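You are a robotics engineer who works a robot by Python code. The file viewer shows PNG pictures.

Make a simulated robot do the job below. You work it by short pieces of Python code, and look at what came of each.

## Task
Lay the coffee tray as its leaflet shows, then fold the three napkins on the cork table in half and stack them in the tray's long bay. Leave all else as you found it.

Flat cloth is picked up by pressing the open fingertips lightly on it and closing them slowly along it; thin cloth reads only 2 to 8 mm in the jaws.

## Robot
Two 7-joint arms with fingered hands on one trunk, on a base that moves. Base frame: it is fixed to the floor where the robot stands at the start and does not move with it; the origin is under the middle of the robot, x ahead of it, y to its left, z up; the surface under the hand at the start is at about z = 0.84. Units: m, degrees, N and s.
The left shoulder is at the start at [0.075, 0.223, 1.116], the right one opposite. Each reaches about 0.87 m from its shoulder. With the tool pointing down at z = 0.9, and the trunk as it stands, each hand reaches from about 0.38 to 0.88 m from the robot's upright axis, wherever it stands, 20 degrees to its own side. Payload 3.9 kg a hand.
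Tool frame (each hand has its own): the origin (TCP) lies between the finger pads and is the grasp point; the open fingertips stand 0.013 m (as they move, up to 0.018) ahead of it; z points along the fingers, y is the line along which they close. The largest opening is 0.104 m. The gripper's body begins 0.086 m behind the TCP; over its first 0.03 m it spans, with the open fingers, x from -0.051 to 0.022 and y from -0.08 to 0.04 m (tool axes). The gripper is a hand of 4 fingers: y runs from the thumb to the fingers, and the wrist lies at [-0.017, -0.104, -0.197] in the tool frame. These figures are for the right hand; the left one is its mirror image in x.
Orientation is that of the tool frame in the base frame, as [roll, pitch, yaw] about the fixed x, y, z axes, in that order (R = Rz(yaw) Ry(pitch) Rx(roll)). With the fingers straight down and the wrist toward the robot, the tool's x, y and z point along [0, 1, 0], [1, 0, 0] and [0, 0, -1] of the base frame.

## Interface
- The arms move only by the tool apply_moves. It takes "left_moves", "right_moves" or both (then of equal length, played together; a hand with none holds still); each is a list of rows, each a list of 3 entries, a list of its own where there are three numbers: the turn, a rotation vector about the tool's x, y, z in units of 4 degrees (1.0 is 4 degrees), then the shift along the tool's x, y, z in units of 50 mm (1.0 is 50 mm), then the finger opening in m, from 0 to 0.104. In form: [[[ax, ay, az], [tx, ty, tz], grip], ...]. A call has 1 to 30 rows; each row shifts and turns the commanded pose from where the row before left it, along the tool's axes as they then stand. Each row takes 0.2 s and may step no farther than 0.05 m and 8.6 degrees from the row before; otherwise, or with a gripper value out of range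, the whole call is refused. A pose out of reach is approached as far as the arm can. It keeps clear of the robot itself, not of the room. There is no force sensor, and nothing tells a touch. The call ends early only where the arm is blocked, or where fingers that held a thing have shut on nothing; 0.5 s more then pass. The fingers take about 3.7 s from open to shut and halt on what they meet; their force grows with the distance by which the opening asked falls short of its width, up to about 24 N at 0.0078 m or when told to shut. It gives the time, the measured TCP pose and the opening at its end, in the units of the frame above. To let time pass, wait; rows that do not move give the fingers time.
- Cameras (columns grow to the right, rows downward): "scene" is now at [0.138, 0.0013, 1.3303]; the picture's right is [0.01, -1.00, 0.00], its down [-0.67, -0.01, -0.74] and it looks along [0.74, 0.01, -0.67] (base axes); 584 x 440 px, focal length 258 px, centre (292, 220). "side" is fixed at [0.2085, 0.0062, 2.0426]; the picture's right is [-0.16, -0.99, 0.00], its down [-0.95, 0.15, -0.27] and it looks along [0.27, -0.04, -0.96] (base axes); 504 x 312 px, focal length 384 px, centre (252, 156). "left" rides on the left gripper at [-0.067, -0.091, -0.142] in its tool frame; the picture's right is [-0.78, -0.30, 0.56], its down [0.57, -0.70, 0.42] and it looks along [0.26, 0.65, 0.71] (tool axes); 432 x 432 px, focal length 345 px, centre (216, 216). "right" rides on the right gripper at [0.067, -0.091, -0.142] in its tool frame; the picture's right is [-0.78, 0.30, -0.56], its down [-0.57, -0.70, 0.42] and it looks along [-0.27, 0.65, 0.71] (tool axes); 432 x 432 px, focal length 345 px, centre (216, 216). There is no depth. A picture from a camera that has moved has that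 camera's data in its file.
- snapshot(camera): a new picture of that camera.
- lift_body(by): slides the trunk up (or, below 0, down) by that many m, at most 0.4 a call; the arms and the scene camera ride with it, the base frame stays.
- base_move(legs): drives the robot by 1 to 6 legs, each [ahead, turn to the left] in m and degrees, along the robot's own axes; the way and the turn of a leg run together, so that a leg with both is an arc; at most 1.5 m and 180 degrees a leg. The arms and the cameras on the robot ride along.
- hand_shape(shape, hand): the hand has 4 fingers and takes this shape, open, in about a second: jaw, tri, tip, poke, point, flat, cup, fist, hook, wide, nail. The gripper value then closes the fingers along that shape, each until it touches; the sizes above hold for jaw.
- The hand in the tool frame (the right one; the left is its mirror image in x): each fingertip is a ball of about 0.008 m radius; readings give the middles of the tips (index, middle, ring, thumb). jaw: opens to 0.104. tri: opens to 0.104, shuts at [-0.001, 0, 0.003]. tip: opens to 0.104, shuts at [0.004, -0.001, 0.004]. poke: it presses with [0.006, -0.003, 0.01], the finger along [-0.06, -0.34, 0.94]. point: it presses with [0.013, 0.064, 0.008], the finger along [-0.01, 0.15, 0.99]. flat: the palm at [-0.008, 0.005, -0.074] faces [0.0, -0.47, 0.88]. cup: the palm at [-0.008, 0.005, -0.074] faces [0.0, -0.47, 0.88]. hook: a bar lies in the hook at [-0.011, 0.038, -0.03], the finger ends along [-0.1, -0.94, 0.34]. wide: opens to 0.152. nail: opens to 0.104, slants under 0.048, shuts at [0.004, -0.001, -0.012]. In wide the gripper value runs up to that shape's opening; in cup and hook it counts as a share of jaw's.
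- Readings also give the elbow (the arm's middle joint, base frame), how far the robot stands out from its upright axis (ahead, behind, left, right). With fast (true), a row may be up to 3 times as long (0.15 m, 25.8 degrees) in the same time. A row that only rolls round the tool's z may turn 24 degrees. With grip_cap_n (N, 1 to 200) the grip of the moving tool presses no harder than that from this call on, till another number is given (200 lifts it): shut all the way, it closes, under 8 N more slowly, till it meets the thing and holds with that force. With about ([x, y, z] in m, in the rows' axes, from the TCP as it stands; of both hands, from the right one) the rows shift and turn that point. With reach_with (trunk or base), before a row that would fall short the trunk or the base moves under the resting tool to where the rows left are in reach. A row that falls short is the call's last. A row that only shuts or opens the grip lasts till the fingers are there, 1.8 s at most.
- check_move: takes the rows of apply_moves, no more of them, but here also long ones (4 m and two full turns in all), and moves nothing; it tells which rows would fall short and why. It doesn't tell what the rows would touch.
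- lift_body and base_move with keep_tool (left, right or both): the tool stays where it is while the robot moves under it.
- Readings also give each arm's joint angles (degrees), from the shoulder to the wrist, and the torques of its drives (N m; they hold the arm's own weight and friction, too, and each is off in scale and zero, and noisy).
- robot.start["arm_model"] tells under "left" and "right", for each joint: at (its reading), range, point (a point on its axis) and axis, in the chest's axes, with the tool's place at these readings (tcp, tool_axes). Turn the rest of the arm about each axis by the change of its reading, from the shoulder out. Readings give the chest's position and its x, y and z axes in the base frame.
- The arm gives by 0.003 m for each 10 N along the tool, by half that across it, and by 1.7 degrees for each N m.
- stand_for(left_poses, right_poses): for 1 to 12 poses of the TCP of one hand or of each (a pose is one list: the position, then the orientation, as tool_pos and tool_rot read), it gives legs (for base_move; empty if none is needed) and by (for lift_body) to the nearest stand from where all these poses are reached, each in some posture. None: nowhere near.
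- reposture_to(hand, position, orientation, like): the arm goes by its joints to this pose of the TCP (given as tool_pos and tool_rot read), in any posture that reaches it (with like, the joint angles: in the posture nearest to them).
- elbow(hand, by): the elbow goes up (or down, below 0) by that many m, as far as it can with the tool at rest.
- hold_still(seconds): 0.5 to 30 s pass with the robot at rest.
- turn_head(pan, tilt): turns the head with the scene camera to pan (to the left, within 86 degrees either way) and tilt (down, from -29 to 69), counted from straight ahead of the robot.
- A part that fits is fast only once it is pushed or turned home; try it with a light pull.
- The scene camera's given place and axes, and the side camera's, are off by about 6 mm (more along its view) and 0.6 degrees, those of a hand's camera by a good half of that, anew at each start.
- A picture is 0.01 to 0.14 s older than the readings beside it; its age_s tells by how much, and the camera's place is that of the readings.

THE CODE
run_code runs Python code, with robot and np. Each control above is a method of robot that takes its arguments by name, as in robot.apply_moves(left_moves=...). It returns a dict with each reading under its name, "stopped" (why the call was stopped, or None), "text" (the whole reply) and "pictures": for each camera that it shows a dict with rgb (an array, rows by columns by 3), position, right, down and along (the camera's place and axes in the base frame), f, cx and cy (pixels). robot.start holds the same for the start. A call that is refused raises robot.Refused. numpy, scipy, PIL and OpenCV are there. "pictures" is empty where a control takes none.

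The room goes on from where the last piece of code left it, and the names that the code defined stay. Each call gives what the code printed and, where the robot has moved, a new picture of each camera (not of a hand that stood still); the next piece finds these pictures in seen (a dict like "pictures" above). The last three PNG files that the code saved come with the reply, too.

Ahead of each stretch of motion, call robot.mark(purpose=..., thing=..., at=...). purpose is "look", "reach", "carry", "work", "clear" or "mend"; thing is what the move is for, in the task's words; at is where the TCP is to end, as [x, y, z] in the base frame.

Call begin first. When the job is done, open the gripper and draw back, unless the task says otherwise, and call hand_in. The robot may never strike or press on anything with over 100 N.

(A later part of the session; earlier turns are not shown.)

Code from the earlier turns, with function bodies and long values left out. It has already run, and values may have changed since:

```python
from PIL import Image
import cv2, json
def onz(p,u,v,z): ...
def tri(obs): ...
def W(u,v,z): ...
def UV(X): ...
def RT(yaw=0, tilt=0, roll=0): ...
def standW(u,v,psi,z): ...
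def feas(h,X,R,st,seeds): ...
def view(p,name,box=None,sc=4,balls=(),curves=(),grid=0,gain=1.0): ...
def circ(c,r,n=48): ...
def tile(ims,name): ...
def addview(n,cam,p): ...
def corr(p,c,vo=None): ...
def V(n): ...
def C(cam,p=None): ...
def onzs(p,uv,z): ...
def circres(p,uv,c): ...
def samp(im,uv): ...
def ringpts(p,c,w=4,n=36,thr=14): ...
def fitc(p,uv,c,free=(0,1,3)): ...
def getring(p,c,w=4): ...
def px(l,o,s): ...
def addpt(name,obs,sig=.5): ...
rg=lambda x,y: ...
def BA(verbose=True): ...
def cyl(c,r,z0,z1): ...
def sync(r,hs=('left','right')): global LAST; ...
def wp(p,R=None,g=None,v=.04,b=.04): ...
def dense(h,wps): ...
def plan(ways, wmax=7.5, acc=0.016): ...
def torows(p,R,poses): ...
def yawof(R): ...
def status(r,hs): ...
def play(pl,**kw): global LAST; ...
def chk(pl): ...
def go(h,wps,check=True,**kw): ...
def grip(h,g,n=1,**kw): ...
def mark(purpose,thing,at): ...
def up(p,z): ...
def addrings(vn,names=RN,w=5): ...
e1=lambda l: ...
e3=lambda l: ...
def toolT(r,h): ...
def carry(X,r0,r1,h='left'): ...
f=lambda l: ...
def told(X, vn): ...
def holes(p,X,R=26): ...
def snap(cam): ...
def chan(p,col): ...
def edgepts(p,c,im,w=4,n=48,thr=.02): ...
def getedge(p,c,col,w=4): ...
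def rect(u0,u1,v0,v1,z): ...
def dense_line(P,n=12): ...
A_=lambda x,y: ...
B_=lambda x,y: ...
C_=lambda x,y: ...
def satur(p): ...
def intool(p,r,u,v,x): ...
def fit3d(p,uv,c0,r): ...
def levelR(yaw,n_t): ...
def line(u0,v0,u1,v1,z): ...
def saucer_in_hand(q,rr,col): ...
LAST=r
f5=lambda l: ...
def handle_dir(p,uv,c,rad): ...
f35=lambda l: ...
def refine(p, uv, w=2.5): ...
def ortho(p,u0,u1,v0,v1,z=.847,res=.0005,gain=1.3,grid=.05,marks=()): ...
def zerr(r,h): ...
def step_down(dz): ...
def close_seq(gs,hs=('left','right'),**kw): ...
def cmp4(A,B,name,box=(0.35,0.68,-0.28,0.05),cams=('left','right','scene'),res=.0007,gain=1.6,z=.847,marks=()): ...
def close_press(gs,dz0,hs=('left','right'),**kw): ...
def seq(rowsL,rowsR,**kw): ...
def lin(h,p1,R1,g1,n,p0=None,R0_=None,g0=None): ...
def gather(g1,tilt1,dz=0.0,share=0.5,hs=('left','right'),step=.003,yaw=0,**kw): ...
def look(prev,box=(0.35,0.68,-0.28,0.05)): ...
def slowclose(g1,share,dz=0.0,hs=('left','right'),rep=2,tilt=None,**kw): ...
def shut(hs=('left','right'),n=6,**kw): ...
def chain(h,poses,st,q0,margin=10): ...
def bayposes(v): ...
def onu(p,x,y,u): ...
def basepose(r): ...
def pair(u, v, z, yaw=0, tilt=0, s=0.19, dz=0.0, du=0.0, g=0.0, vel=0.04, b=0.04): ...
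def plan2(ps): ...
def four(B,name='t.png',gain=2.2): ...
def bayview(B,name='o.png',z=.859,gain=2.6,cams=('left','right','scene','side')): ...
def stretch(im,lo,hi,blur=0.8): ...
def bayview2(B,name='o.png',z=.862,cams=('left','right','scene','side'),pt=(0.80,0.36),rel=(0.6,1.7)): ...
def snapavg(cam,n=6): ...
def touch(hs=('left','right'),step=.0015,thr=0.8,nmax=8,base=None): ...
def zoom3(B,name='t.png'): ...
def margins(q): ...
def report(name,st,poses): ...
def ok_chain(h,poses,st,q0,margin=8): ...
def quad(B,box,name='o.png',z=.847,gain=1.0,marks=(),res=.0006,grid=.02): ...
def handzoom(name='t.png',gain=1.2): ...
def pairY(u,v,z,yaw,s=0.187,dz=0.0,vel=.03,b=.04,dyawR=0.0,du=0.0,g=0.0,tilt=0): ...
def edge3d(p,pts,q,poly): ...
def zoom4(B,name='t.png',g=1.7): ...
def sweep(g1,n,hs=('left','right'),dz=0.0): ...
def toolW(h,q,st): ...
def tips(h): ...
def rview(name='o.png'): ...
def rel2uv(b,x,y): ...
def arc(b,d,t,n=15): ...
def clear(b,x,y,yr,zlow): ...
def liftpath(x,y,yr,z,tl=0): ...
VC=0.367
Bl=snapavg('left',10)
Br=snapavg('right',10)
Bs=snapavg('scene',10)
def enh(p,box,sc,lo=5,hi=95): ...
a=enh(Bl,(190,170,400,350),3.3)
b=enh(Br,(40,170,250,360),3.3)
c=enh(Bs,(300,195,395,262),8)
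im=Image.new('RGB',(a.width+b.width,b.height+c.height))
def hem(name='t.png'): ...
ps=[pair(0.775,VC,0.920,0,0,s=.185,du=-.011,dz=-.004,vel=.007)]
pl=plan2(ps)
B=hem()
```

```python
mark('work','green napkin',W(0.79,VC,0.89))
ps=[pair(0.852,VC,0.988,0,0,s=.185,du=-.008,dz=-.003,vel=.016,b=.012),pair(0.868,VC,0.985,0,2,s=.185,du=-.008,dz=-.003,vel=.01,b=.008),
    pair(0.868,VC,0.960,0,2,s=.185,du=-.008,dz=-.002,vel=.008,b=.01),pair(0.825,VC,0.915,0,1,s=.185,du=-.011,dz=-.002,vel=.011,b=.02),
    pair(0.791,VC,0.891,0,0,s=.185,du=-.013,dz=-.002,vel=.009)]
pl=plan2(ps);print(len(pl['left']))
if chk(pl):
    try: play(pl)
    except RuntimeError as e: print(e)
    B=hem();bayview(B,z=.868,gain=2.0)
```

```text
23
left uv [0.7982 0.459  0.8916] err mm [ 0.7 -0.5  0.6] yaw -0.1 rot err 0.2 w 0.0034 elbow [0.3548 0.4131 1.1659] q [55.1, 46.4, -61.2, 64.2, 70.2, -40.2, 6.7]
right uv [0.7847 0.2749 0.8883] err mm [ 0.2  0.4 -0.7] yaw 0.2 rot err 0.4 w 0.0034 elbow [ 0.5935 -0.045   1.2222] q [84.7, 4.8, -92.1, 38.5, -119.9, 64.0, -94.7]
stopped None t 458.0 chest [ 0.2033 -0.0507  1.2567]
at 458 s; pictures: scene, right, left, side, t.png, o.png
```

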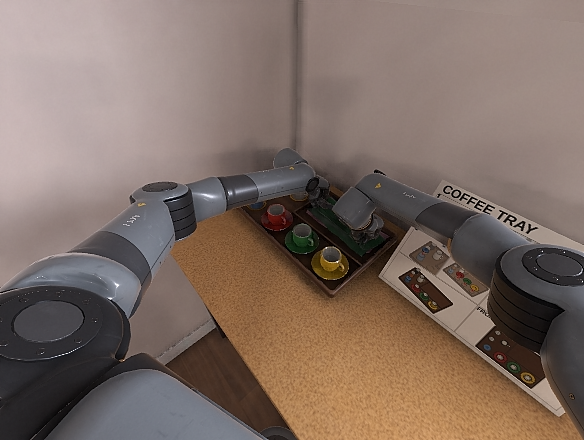

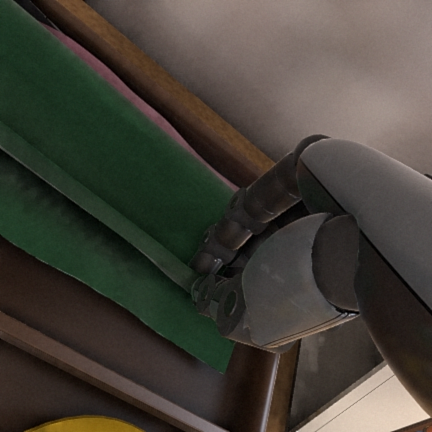

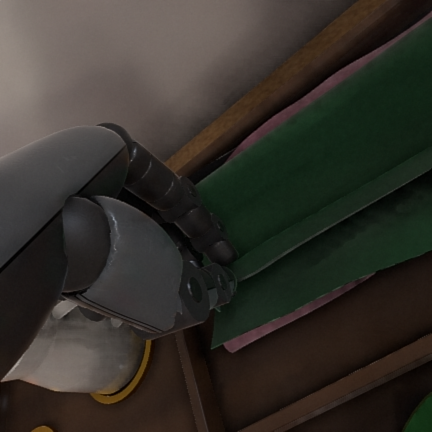

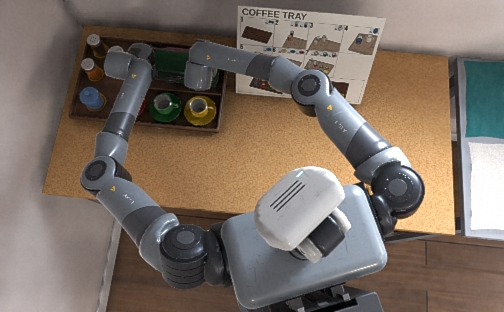

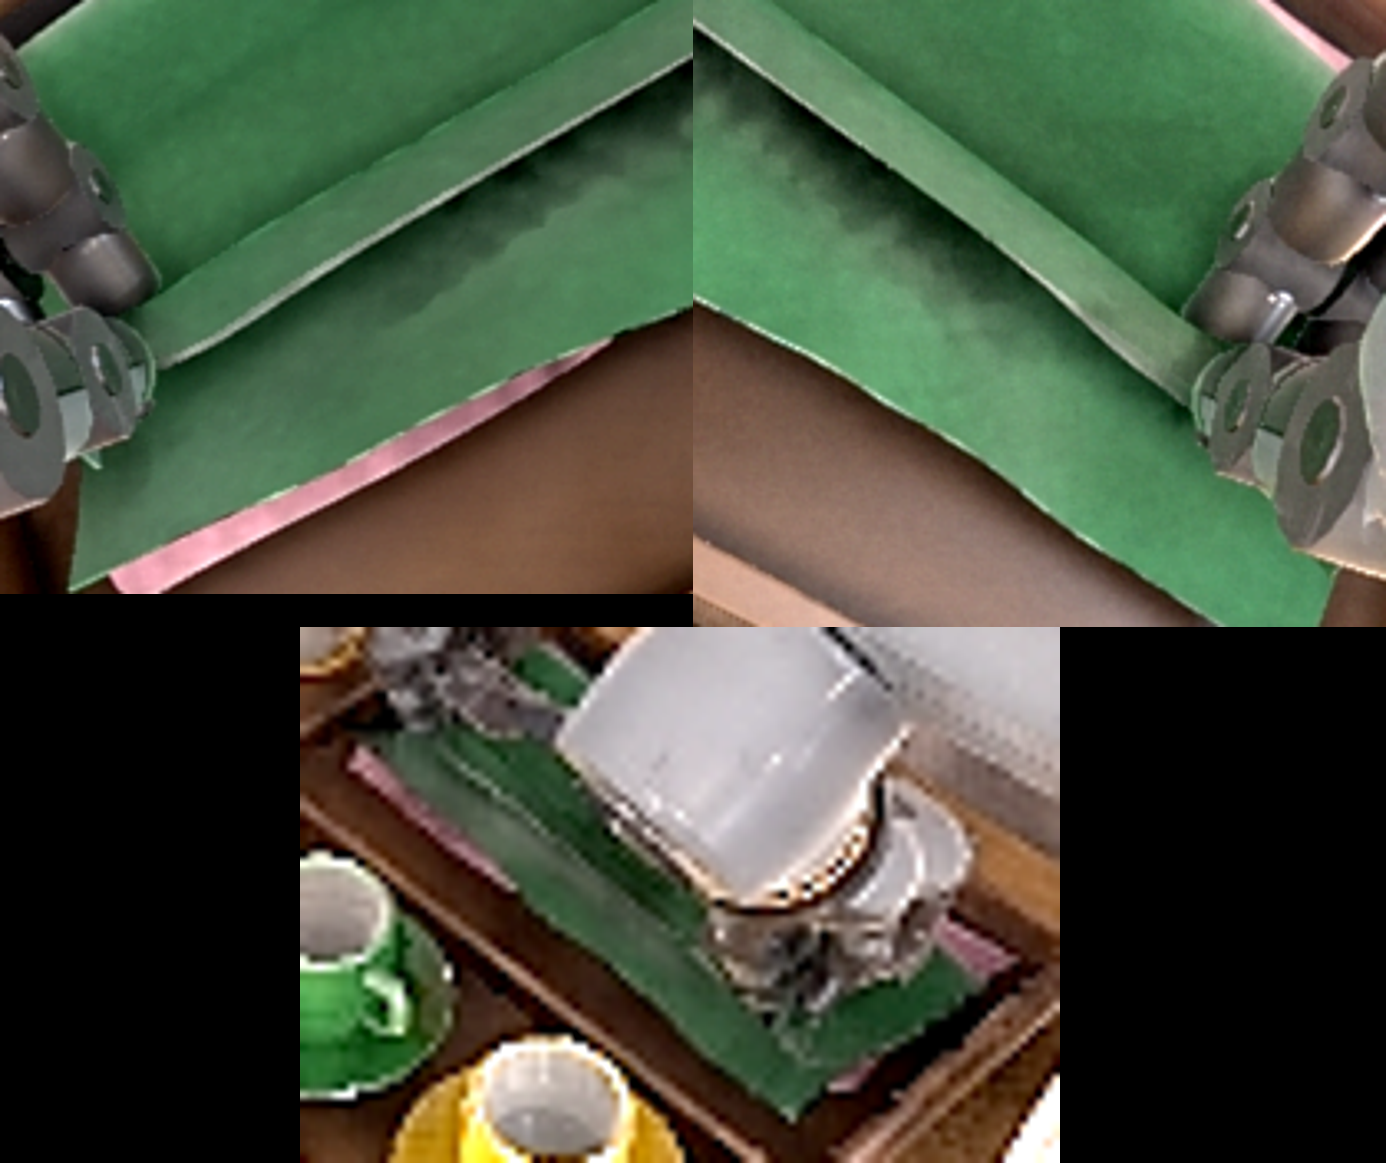

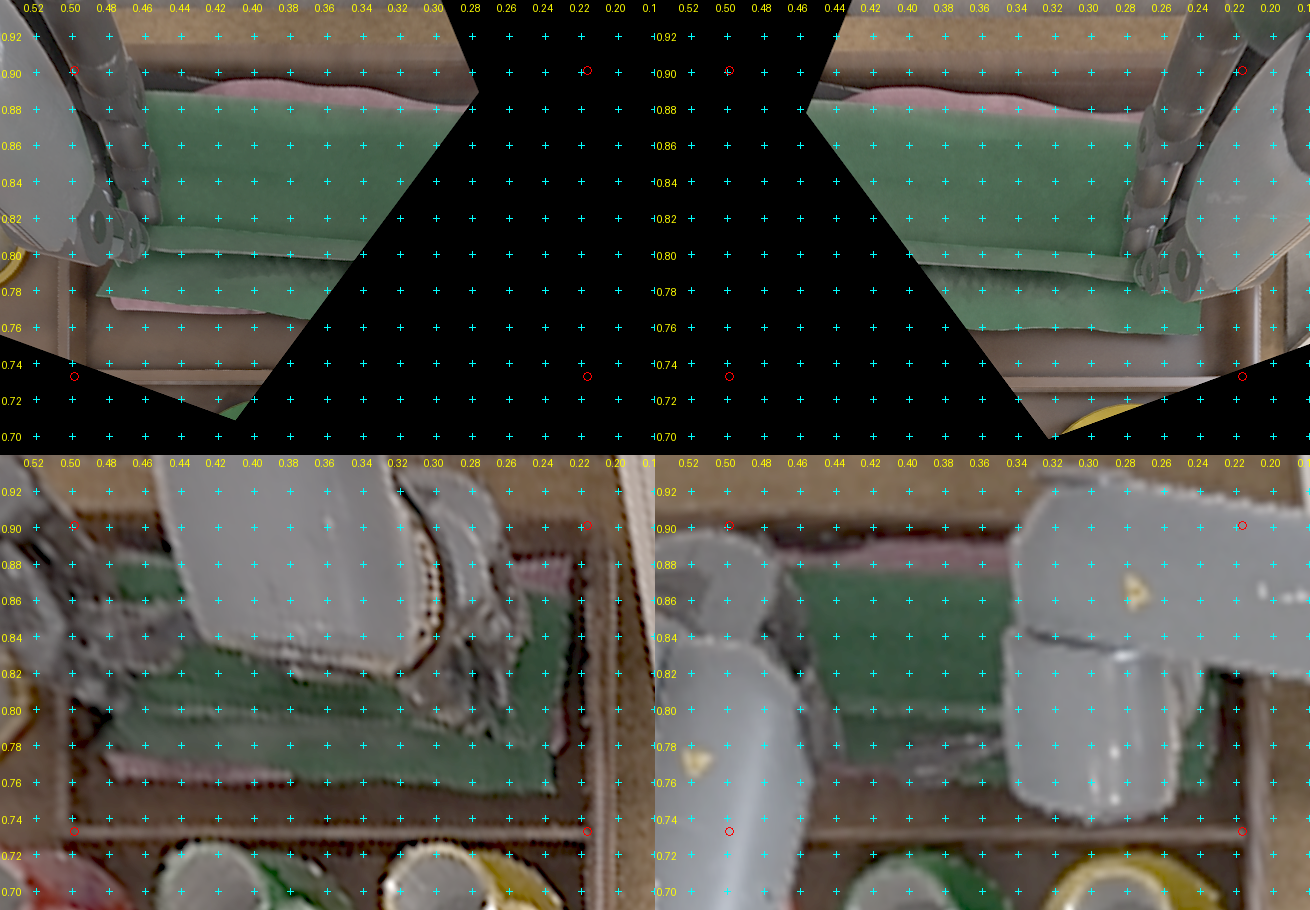

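```python
mark('clear','green napkin',W(0.775,VC,0.90))
a=pair(0.786,VC,0.896,0,-7,s=.185,du=-.015,dz=-.002);b=pair(0.774,VC,0.901,0,-8,s=.185,du=-.015,dz=-.002)
pl={}
for i,h in enumerate(('left','right')):
    rows=lin(h,a[i]['p'],a[i]['R'],0.0,3)
    rows+=lin(h,b[i]['p'],b[i]['R'],0.048,9,rows[-1][0],rows[-1][1],0.008)
    pl[h]=rows
if chk(pl):
    try: play(pl)
    except RuntimeError as e: print(e)
    B=hem();bayview(B,z=.870,gain=2.0)
```

```text
left uv [0.7811 0.4598 0.9018] err mm [-0.4  0.3  0.8] yaw -0.1 rot err 0.3 w 0.0462 elbow [0.3645 0.4117 1.1789] q [58.2, 46.3, -61.8, 63.0, 73.4, -50.0, 5.4]
right uv [0.7671 0.2741 0.8987] err mm [ 0.6 -0.4 -0.3] yaw -0.1 rot err 0.3 w 0.0462 elbow [ 0.5979 -0.051   1.2251] q [84.5, 6.5, -88.3, 38.7, -114.0, 66.7, -100.5]
stopped None t 460.8 chest [ 0.2029 -0.0506  1.2567]
at 461 s; pictures: scene, right, left, side, t.png, o.png
```

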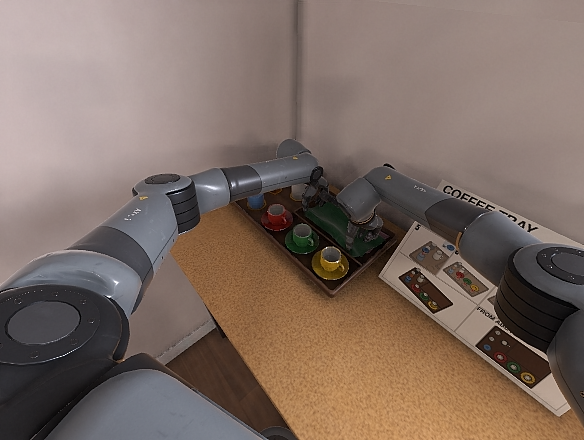

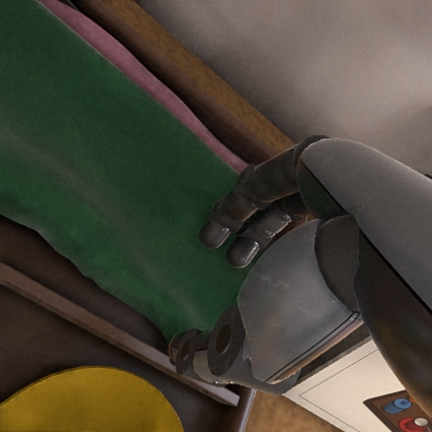

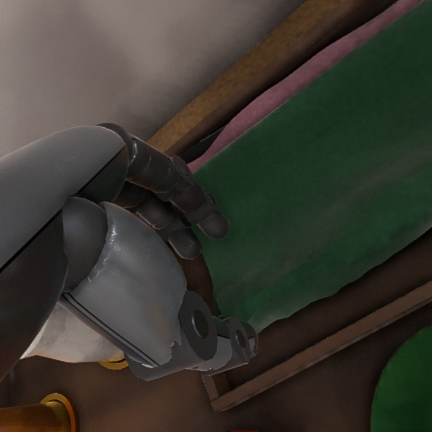

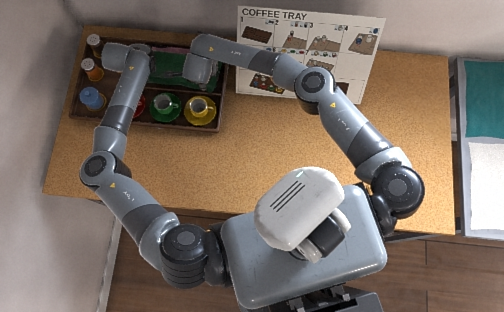

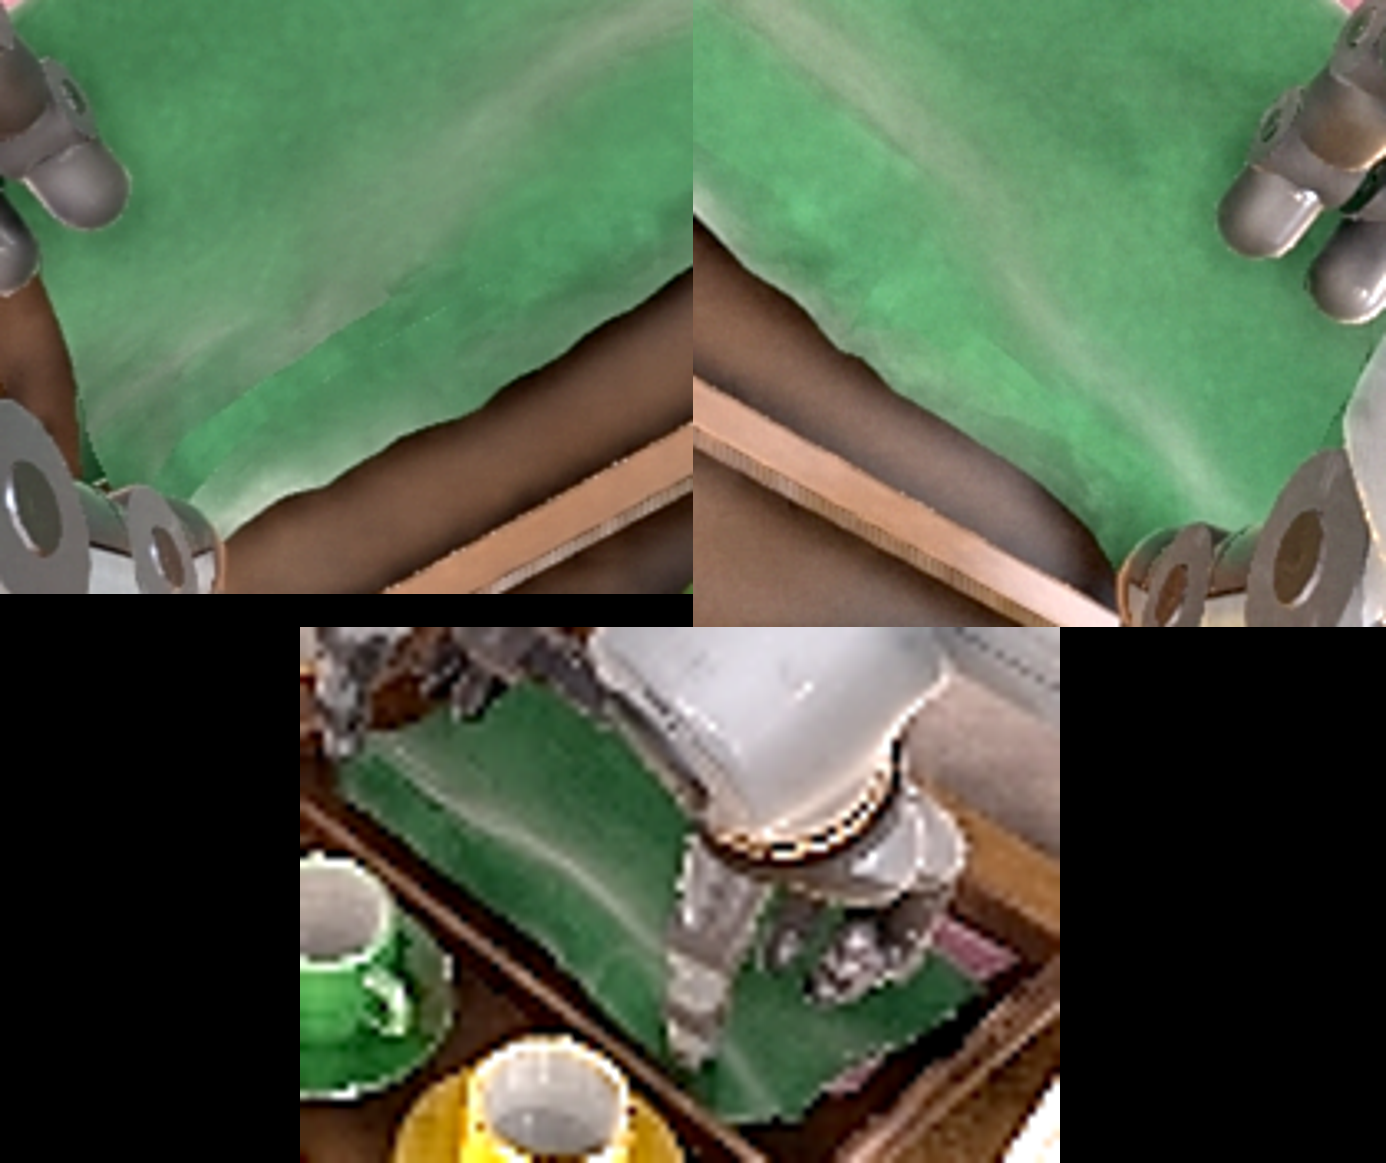

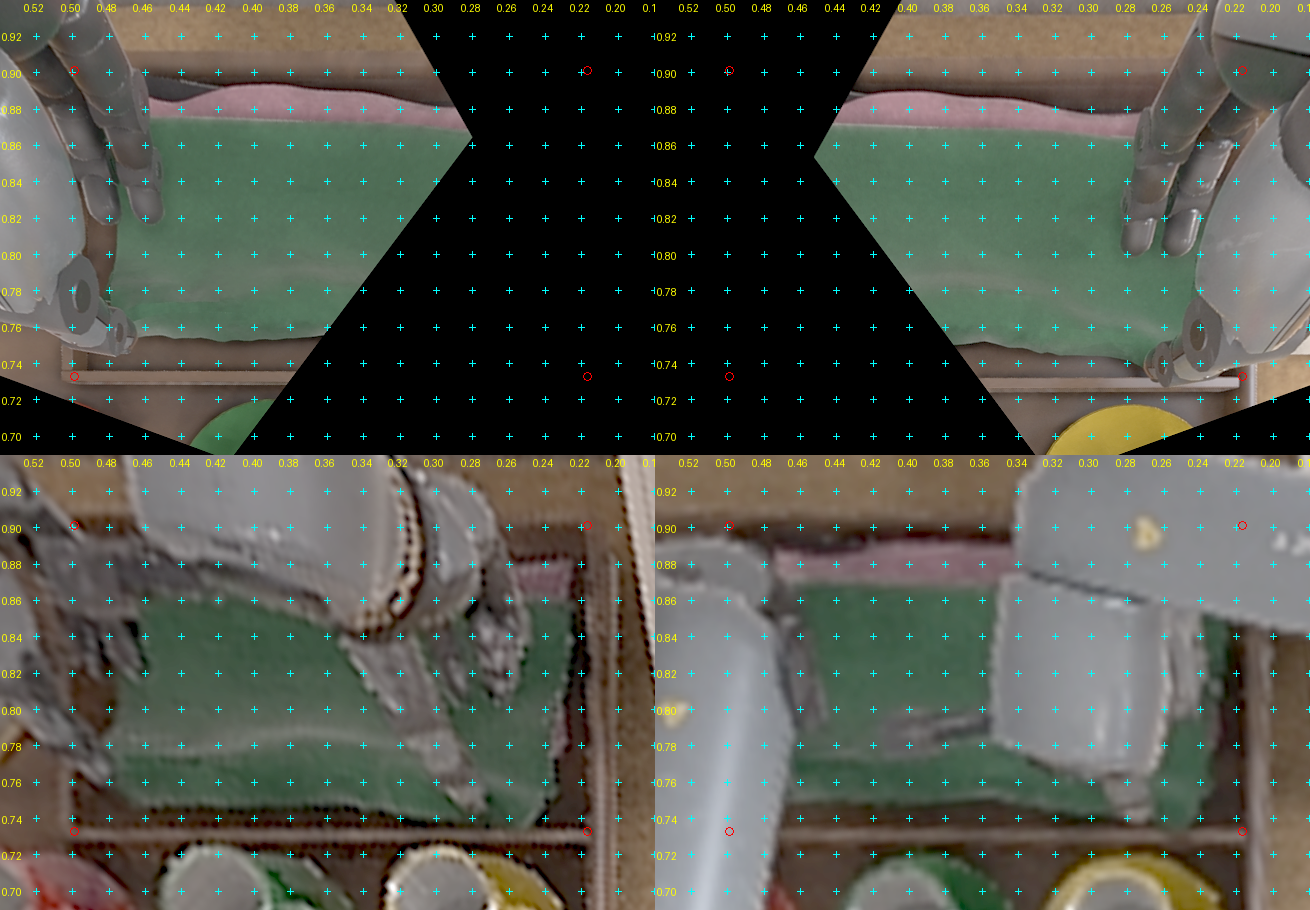

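```python
mark('clear','green napkin',W(0.765,VC,0.965))
ps=[pair(0.765,VC,0.965,0,-3,s=.195,du=-.01,g=0.05,vel=.02)]
pl=plan2(ps);print(len(pl['left']))
if chk(pl):
    try: play(pl)
    except RuntimeError as e: print(e)
    B={k:snapavg(k,8) for k in ['left','right','scene','side']}
    a=enh(B['left'],(200,200,432,420),3);b=enh(B['right'],(0,200,232,420),3);c=enh(B['scene'],(295,185,400,268),7);d=enh(B['side'],(130,35,235,100),6.2,hi=130)
    im=Image.new('RGB',(a.width+b.width,b.height+c.height));im.paste(a,(0,0));im.paste(b,(a.width,0));im.paste(c,(0,b.height));im.paste(d,(c.width,b.height));im.save('t.png')
    bayview(B,z=.866,gain=2.0)
```

```text
5
left uv [0.7701 0.4645 0.9655] err mm [0.1 0.  0.5] yaw -0.0 rot err 0.1 w 0.0489 elbow [0.3268 0.4398 1.199 ] q [56.5, 56.1, -57.5, 77.2, 72.1, -51.2, 10.4]
right uv [0.7602 0.2689 0.9647] err mm [ 0.2 -0.6 -0.3] yaw -0.1 rot err 0.2 w 0.0483 elbow [ 0.617  -0.0708  1.271 ] q [91.5, 14.0, -89.0, 53.7, -114.7, 72.6, -93.0]
stopped None t 462.4 chest [ 0.2034 -0.0507  1.2567]
at 462 s; pictures: scene, right, left, side, t.png, o.png
```

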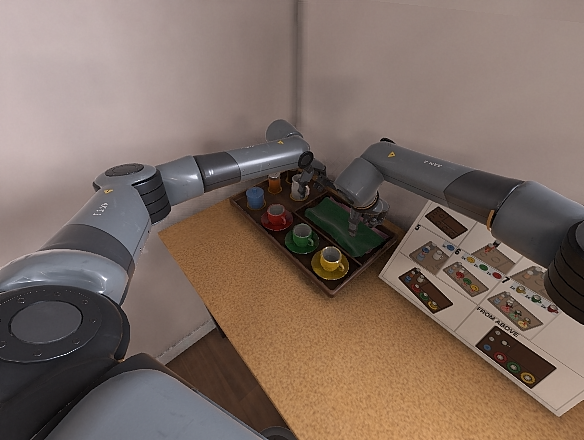

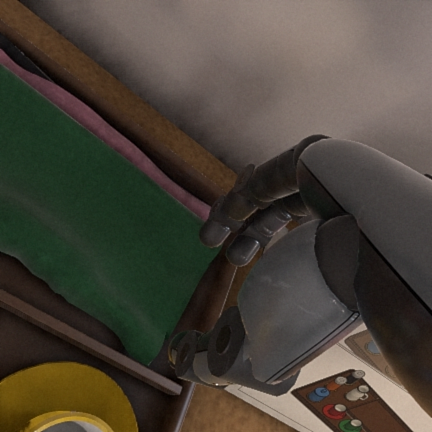

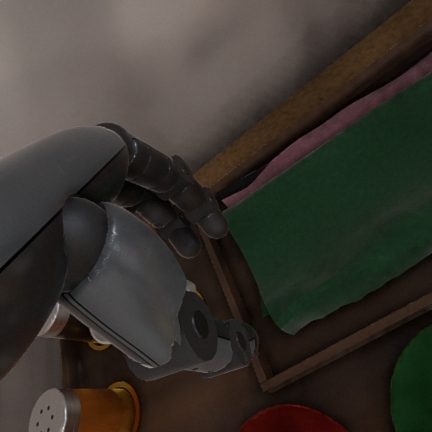

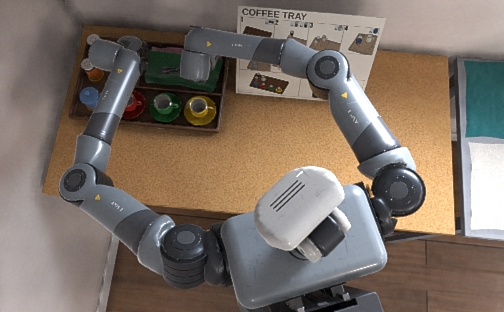

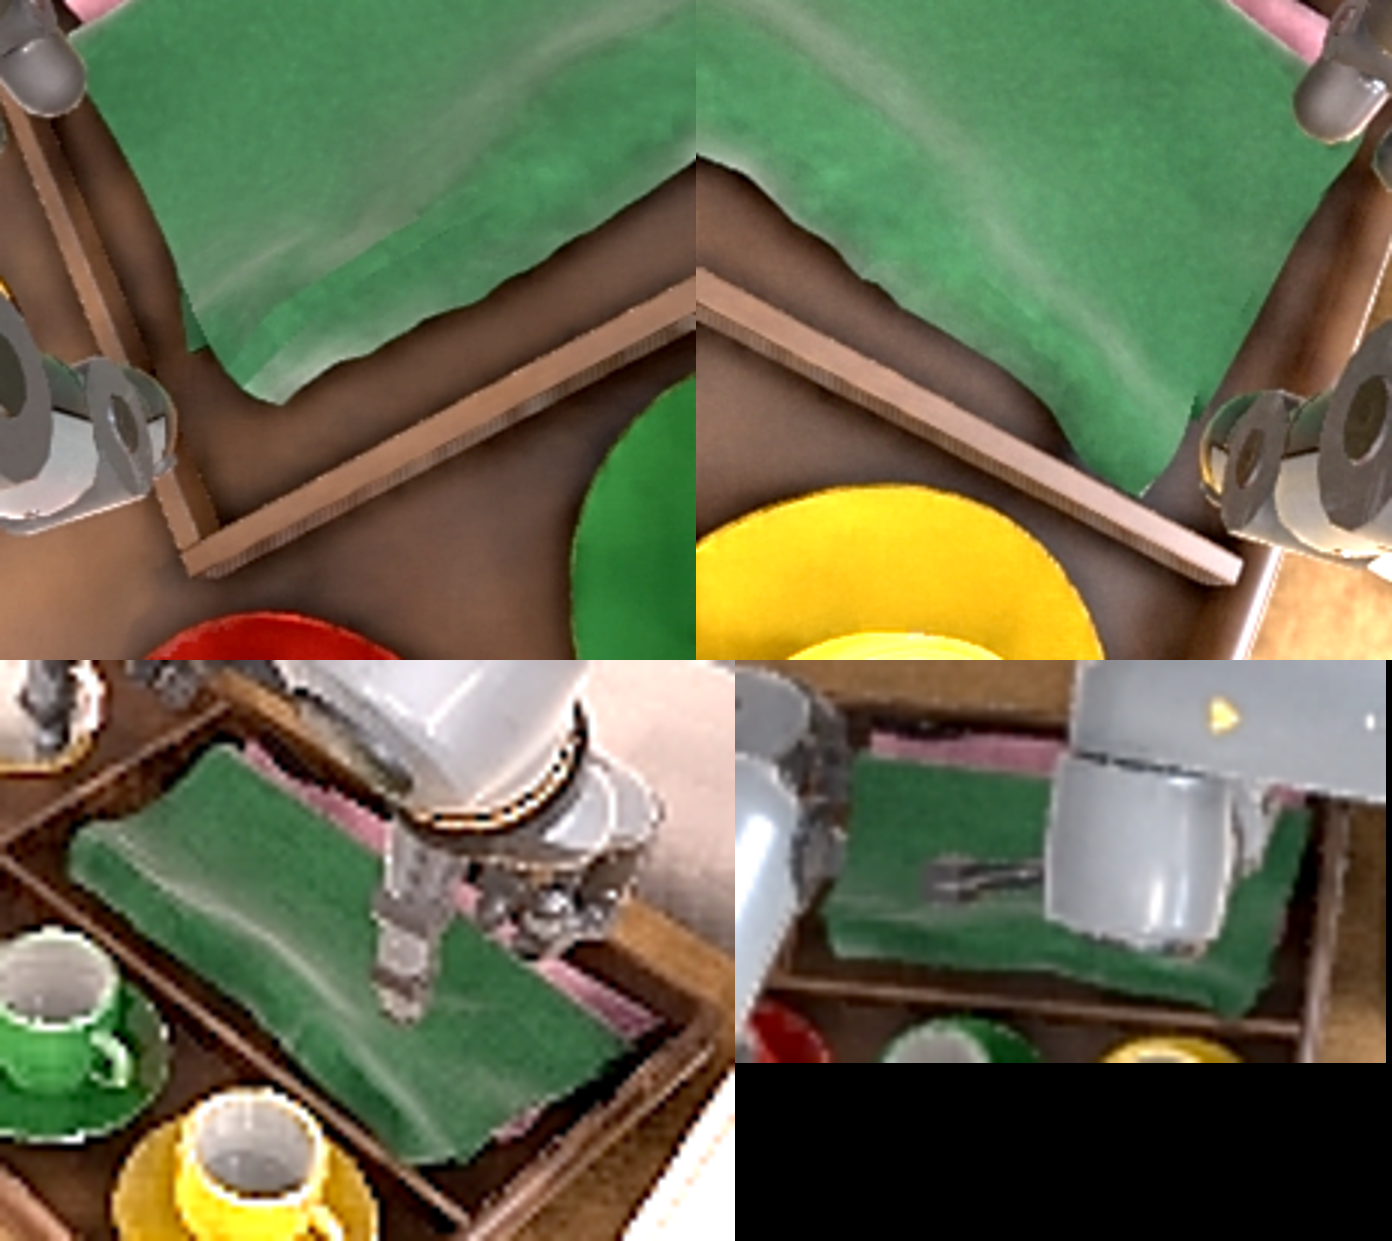

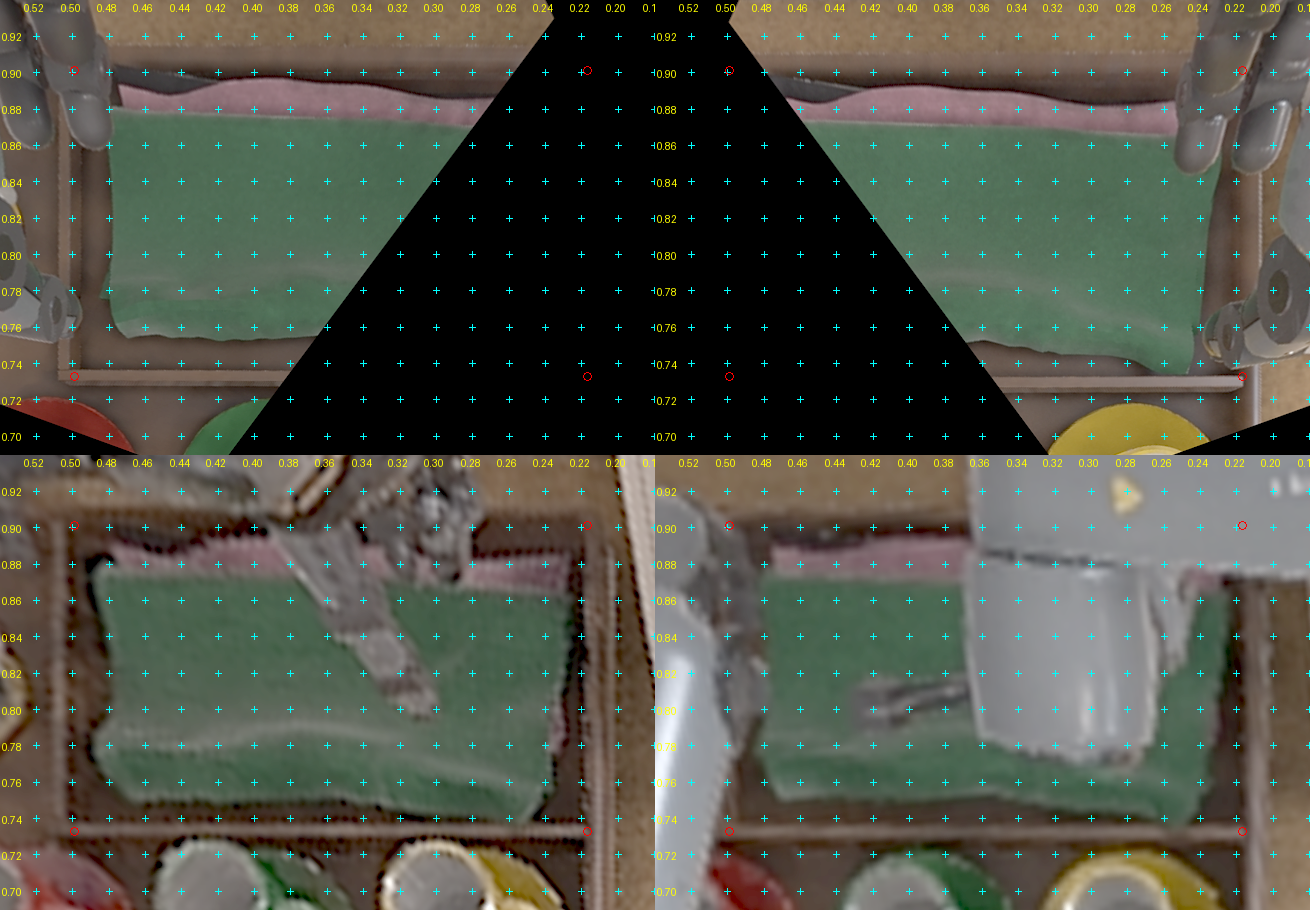

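```python
def avgf(cam,n):
    ps=[snap(cam) for i in range(n)];p=dict(ps[-1]);p['f32']=np.mean([q['rgb'].astype(np.float32) for q in ps],0);p['rgb']=p['f32'].round().astype(np.uint8);return p
A={k:avgf(k,24) for k in ('left','right','scene','side')}
def enh2(p,box,sc,k=2.5,sig=6,hi=100):
    a=p['f32'];bl=cv2.GaussianBlur(a,(0,0),sig);a=a+(k-1)*(a-bl)
    a=np.clip(a[box[1]:box[3],box[0]:box[2]]/hi,0,1)**(1/1.1)*255
    im=Image.fromarray(a.astype(np.uint8));return im.resize((int(im.width*sc),int(im.height*sc)),Image.BICUBIC)
a=enh2(A['left'],(240,215,400,350),4.4);b=enh2(A['right'],(20,240,180,375),4.4);c=enh2(A['scene'],(298,192,395,265),7.2,k=1.8,sig=3,hi=110);d=enh2(A['side'],(135,40,230,100),7.4,k=1.8,sig=3,hi=140)
im=Image.new('RGB',(a.width+b.width,b.height+c.height));im.paste(a,(0,0));im.paste(b,(a.width,0));im.paste(c,(0,b.height));im.paste(d,(c.width,b.height));im.save('t.png')
```

```text
at 462 s; pictures: t.png
```

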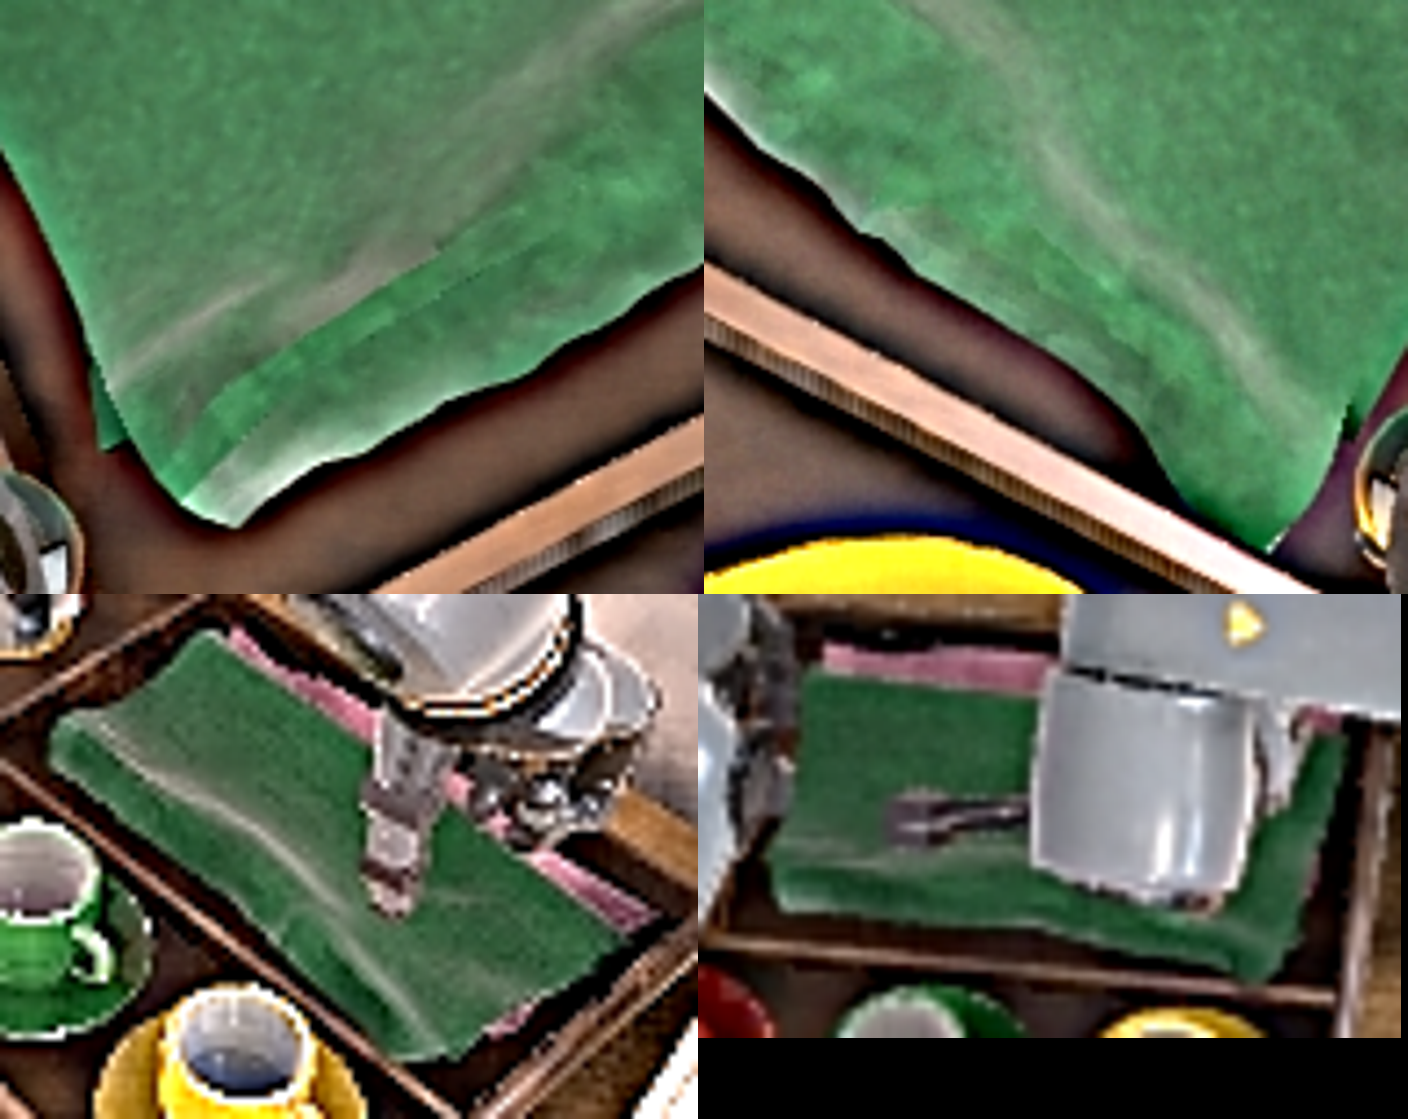

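```python
pts={'topL':[(A['left'],293.4,334.3),(A['scene'],305.0,216.5),(A['side'],146.5,82.5)],
     'humpL':[(A['left'],265,302.5),(A['scene'],306.6,207.8)],
     'foldL':[(A['left'],223,211),(A['scene'],326.5,197),(A['side'],148.6,50.5)],
     'humpR':[(A['right'],164.5,338.9),(A['scene'],360.5,256)]}
for k,o in pts.items():
    X,r=tri(o);print(k,UV(X),r)
for z in (.859,.865,.871):
    print(z,'botL',UV(onz(A['left'],263,317.7,z)),'topL',UV(onz(A['left'],293.4,334.3,z)),'botR',UV(onz(A['right'],167.5,339,z)))
a=enh2(A['left'],(200,180,330,350),5.2,k=1.8);b=enh2(A['right'],(110,200,240,370),5.2,k=1.8)
im=Image.new('RGB',(a.width+b.width,b.height));im.paste(a,(0,0));im.paste(b,(a.width,0));im.save('t.png')
```

```text
topL [0.7585 0.475  0.8524] [[-1.1, 0.7], [0.0, -0.0], [0.3, 0.1]]
humpL [0.775  0.4779 0.881 ] [[-1.6, 8.2], [1.7, -0.1]]
foldL [0.863  0.4748 0.8845] [[-0.8, 5.4], [0.5, -0.7], [1.0, -0.0]]
humpR [0.7585 0.2421 0.8621] [[1.5, -1.0], [-0.4, 0.2]]
0.859 botL [0.7788 0.4881 0.859 ] topL [0.7568 0.4721 0.859 ] botR [0.7593 0.2395 0.859 ]
0.865 botL [0.7766 0.486  0.865 ] topL [0.7551 0.4703 0.865 ] botR [0.7574 0.2418 0.865 ]
0.871 botL [0.7744 0.4838 0.871 ] topL [0.7535 0.4686 0.871 ] botR [0.7555 0.2441 0.871 ]
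at 462 s; pictures: t.png
```

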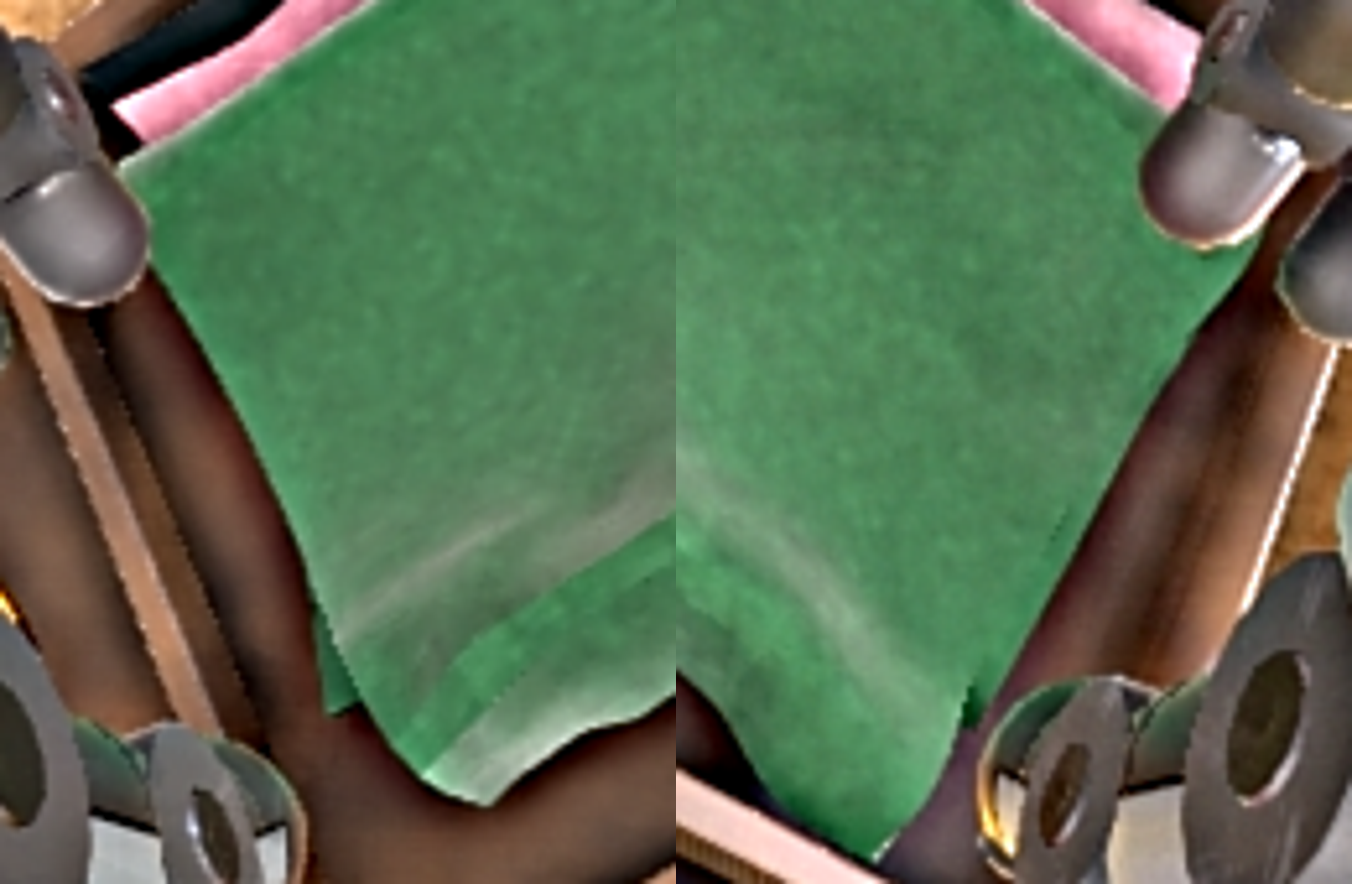

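```python
mark('clear','green napkin',W(0.56,0.22,1.07))
ways={'left':[wp(W(0.735,0.455,1.03),RT(2,0),0.07,.03,.05),wp(W(0.55,0.37,1.07),RT(15,0),0.10,.035)],
      'right':[wp(W(0.725,0.25,1.03),RT(2,0),0.07,.03,.05),wp(W(0.62,0.03,1.07),RT(15,0),0.10,.035)]}
pl=plan(ways);print(len(pl['left']))
if chk(pl):
    try: play(pl)
    except RuntimeError as e: print(e)
    A={k:avgf(k,12) for k in ('left','right','scene','side')}
    a=view(A['scene'],None,(220,150,420,310),3.5,gain=1.5);b=view(A['side'],None,(60,15,250,145),3.7,gain=1.3)
    im=Image.new('RGB',(a.width+b.width,a.height));im.paste(a,(0,0));im.paste(b,(a.width,0));im.save('t.png')
    bayview(A,z=.868,gain=1.8)
```

```text
12
left uv [0.5494 0.3707 1.0702] err mm [-0.6  0.7  0.2] yaw 14.8 rot err 0.2 w 0.0968 elbow [0.1145 0.4487 1.353 ] q [36.4, 110.4, -45.8, 144.6, 59.8, -46.0, 62.9]
right uv [0.6196 0.0299 1.0696] err mm [-0.4 -0.1 -0.4] yaw 14.8 rot err 0.3 w 0.0972 elbow [ 0.6199 -0.3227  1.3752] q [99.7, 69.5, -86.8, 134.4, -114.0, 78.9, -82.4]
stopped None t 465.3 chest [ 0.2029 -0.0507  1.2562]
at 465 s; pictures: scene, right, left, side, t.png, o.png
```

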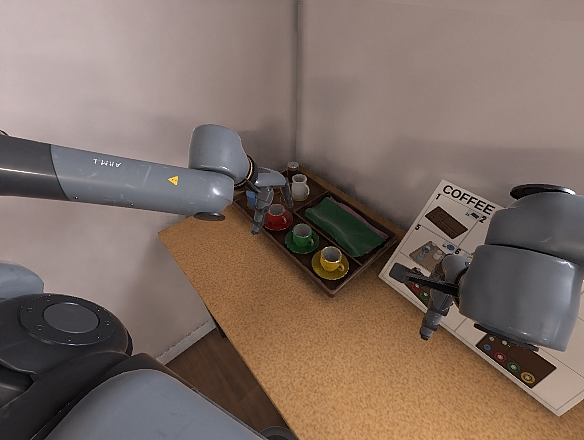

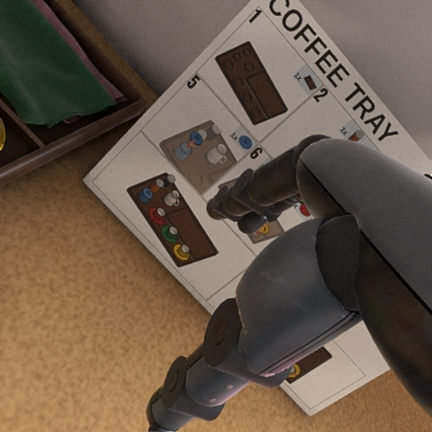

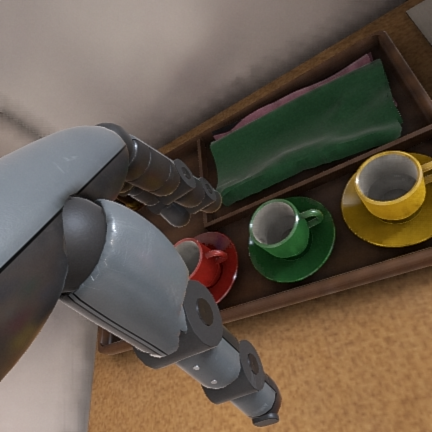

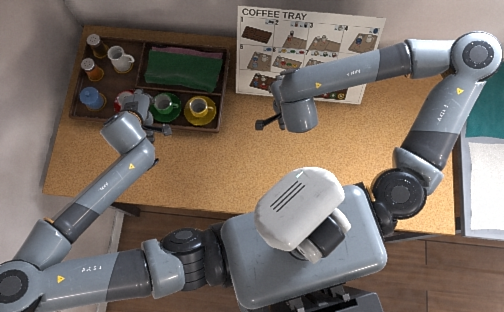

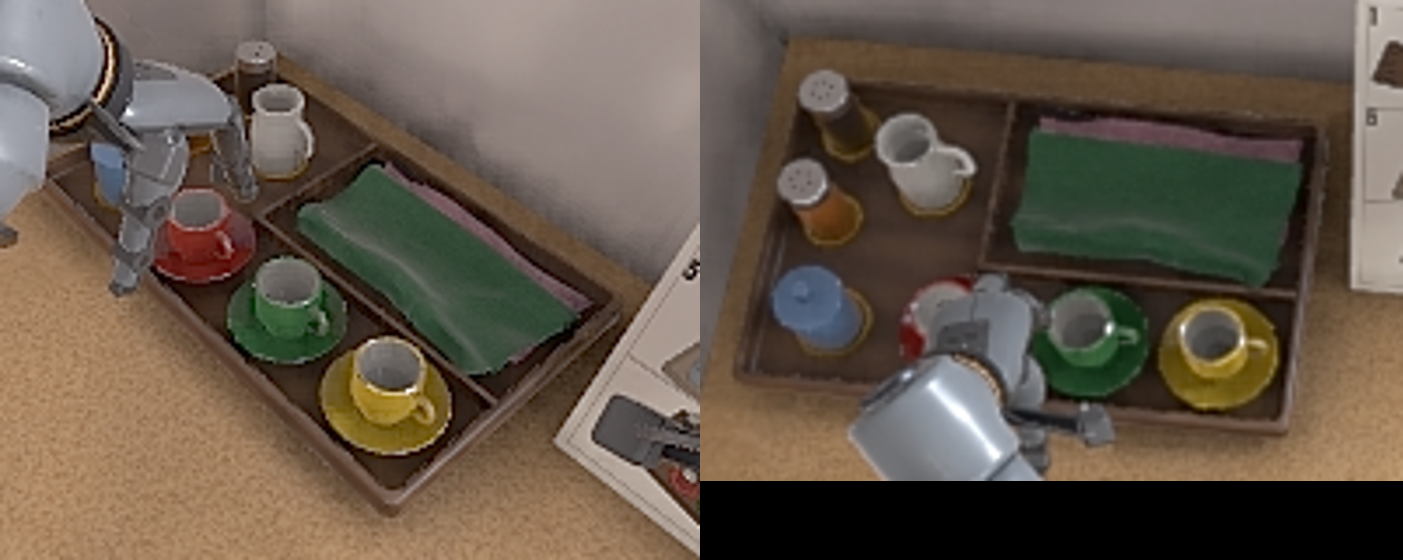

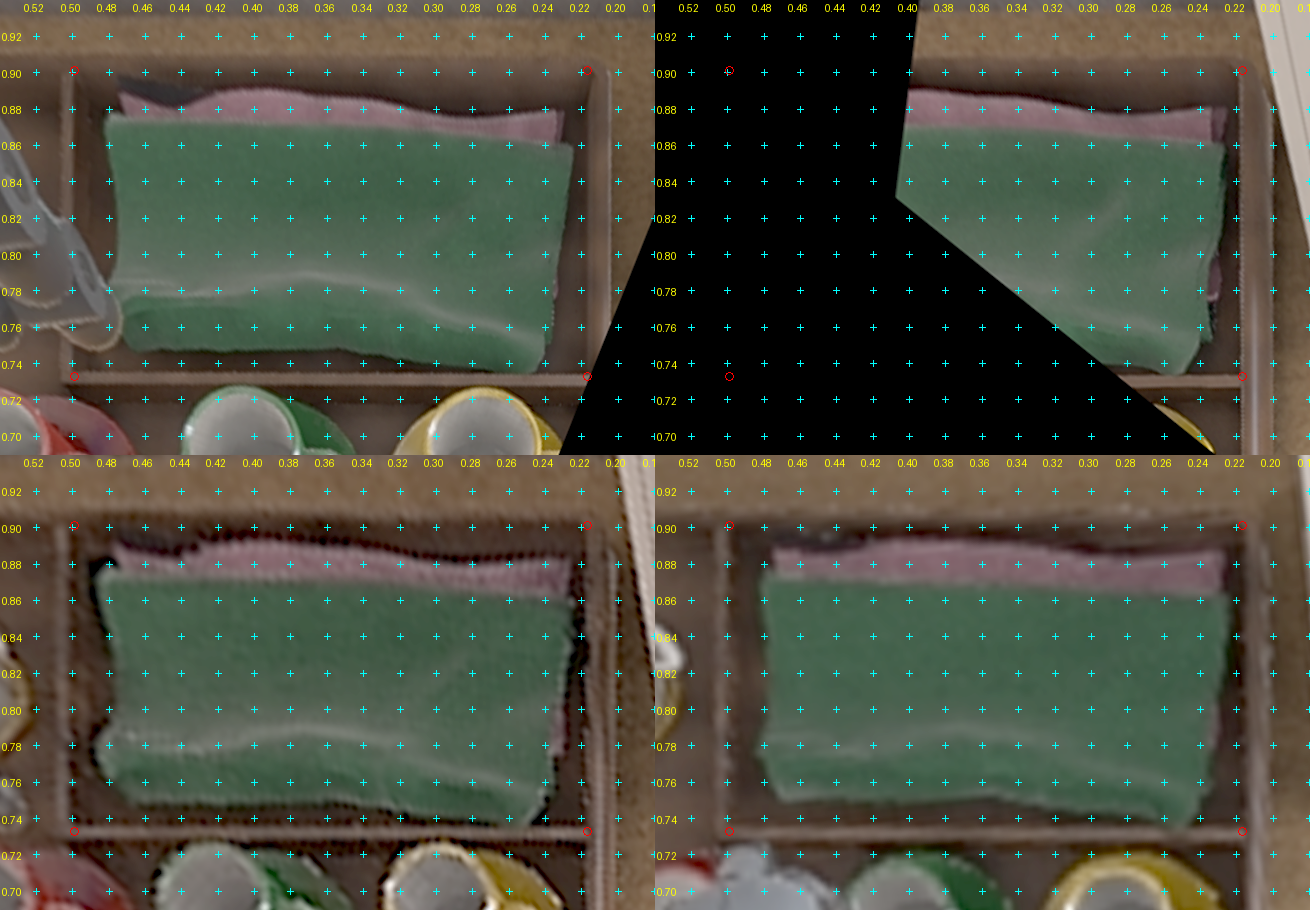

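```python
a=enh2(A['right'],(0,20,150,170),4.6,k=1.5,hi=120);b=enh2(A['left'],(200,30,432,230),3.45,k=1.5,hi=130)
im=Image.new('RGB',(a.width+b.width,a.height));im.paste(a,(0,0));im.paste(b,(a.width,0));im.save('t.png')
print(LAST['left_width'],LAST['right_width'],LAST['stopped'])
```

```text
0.0968 0.0972 None
at 465 s; pictures: t.png
```

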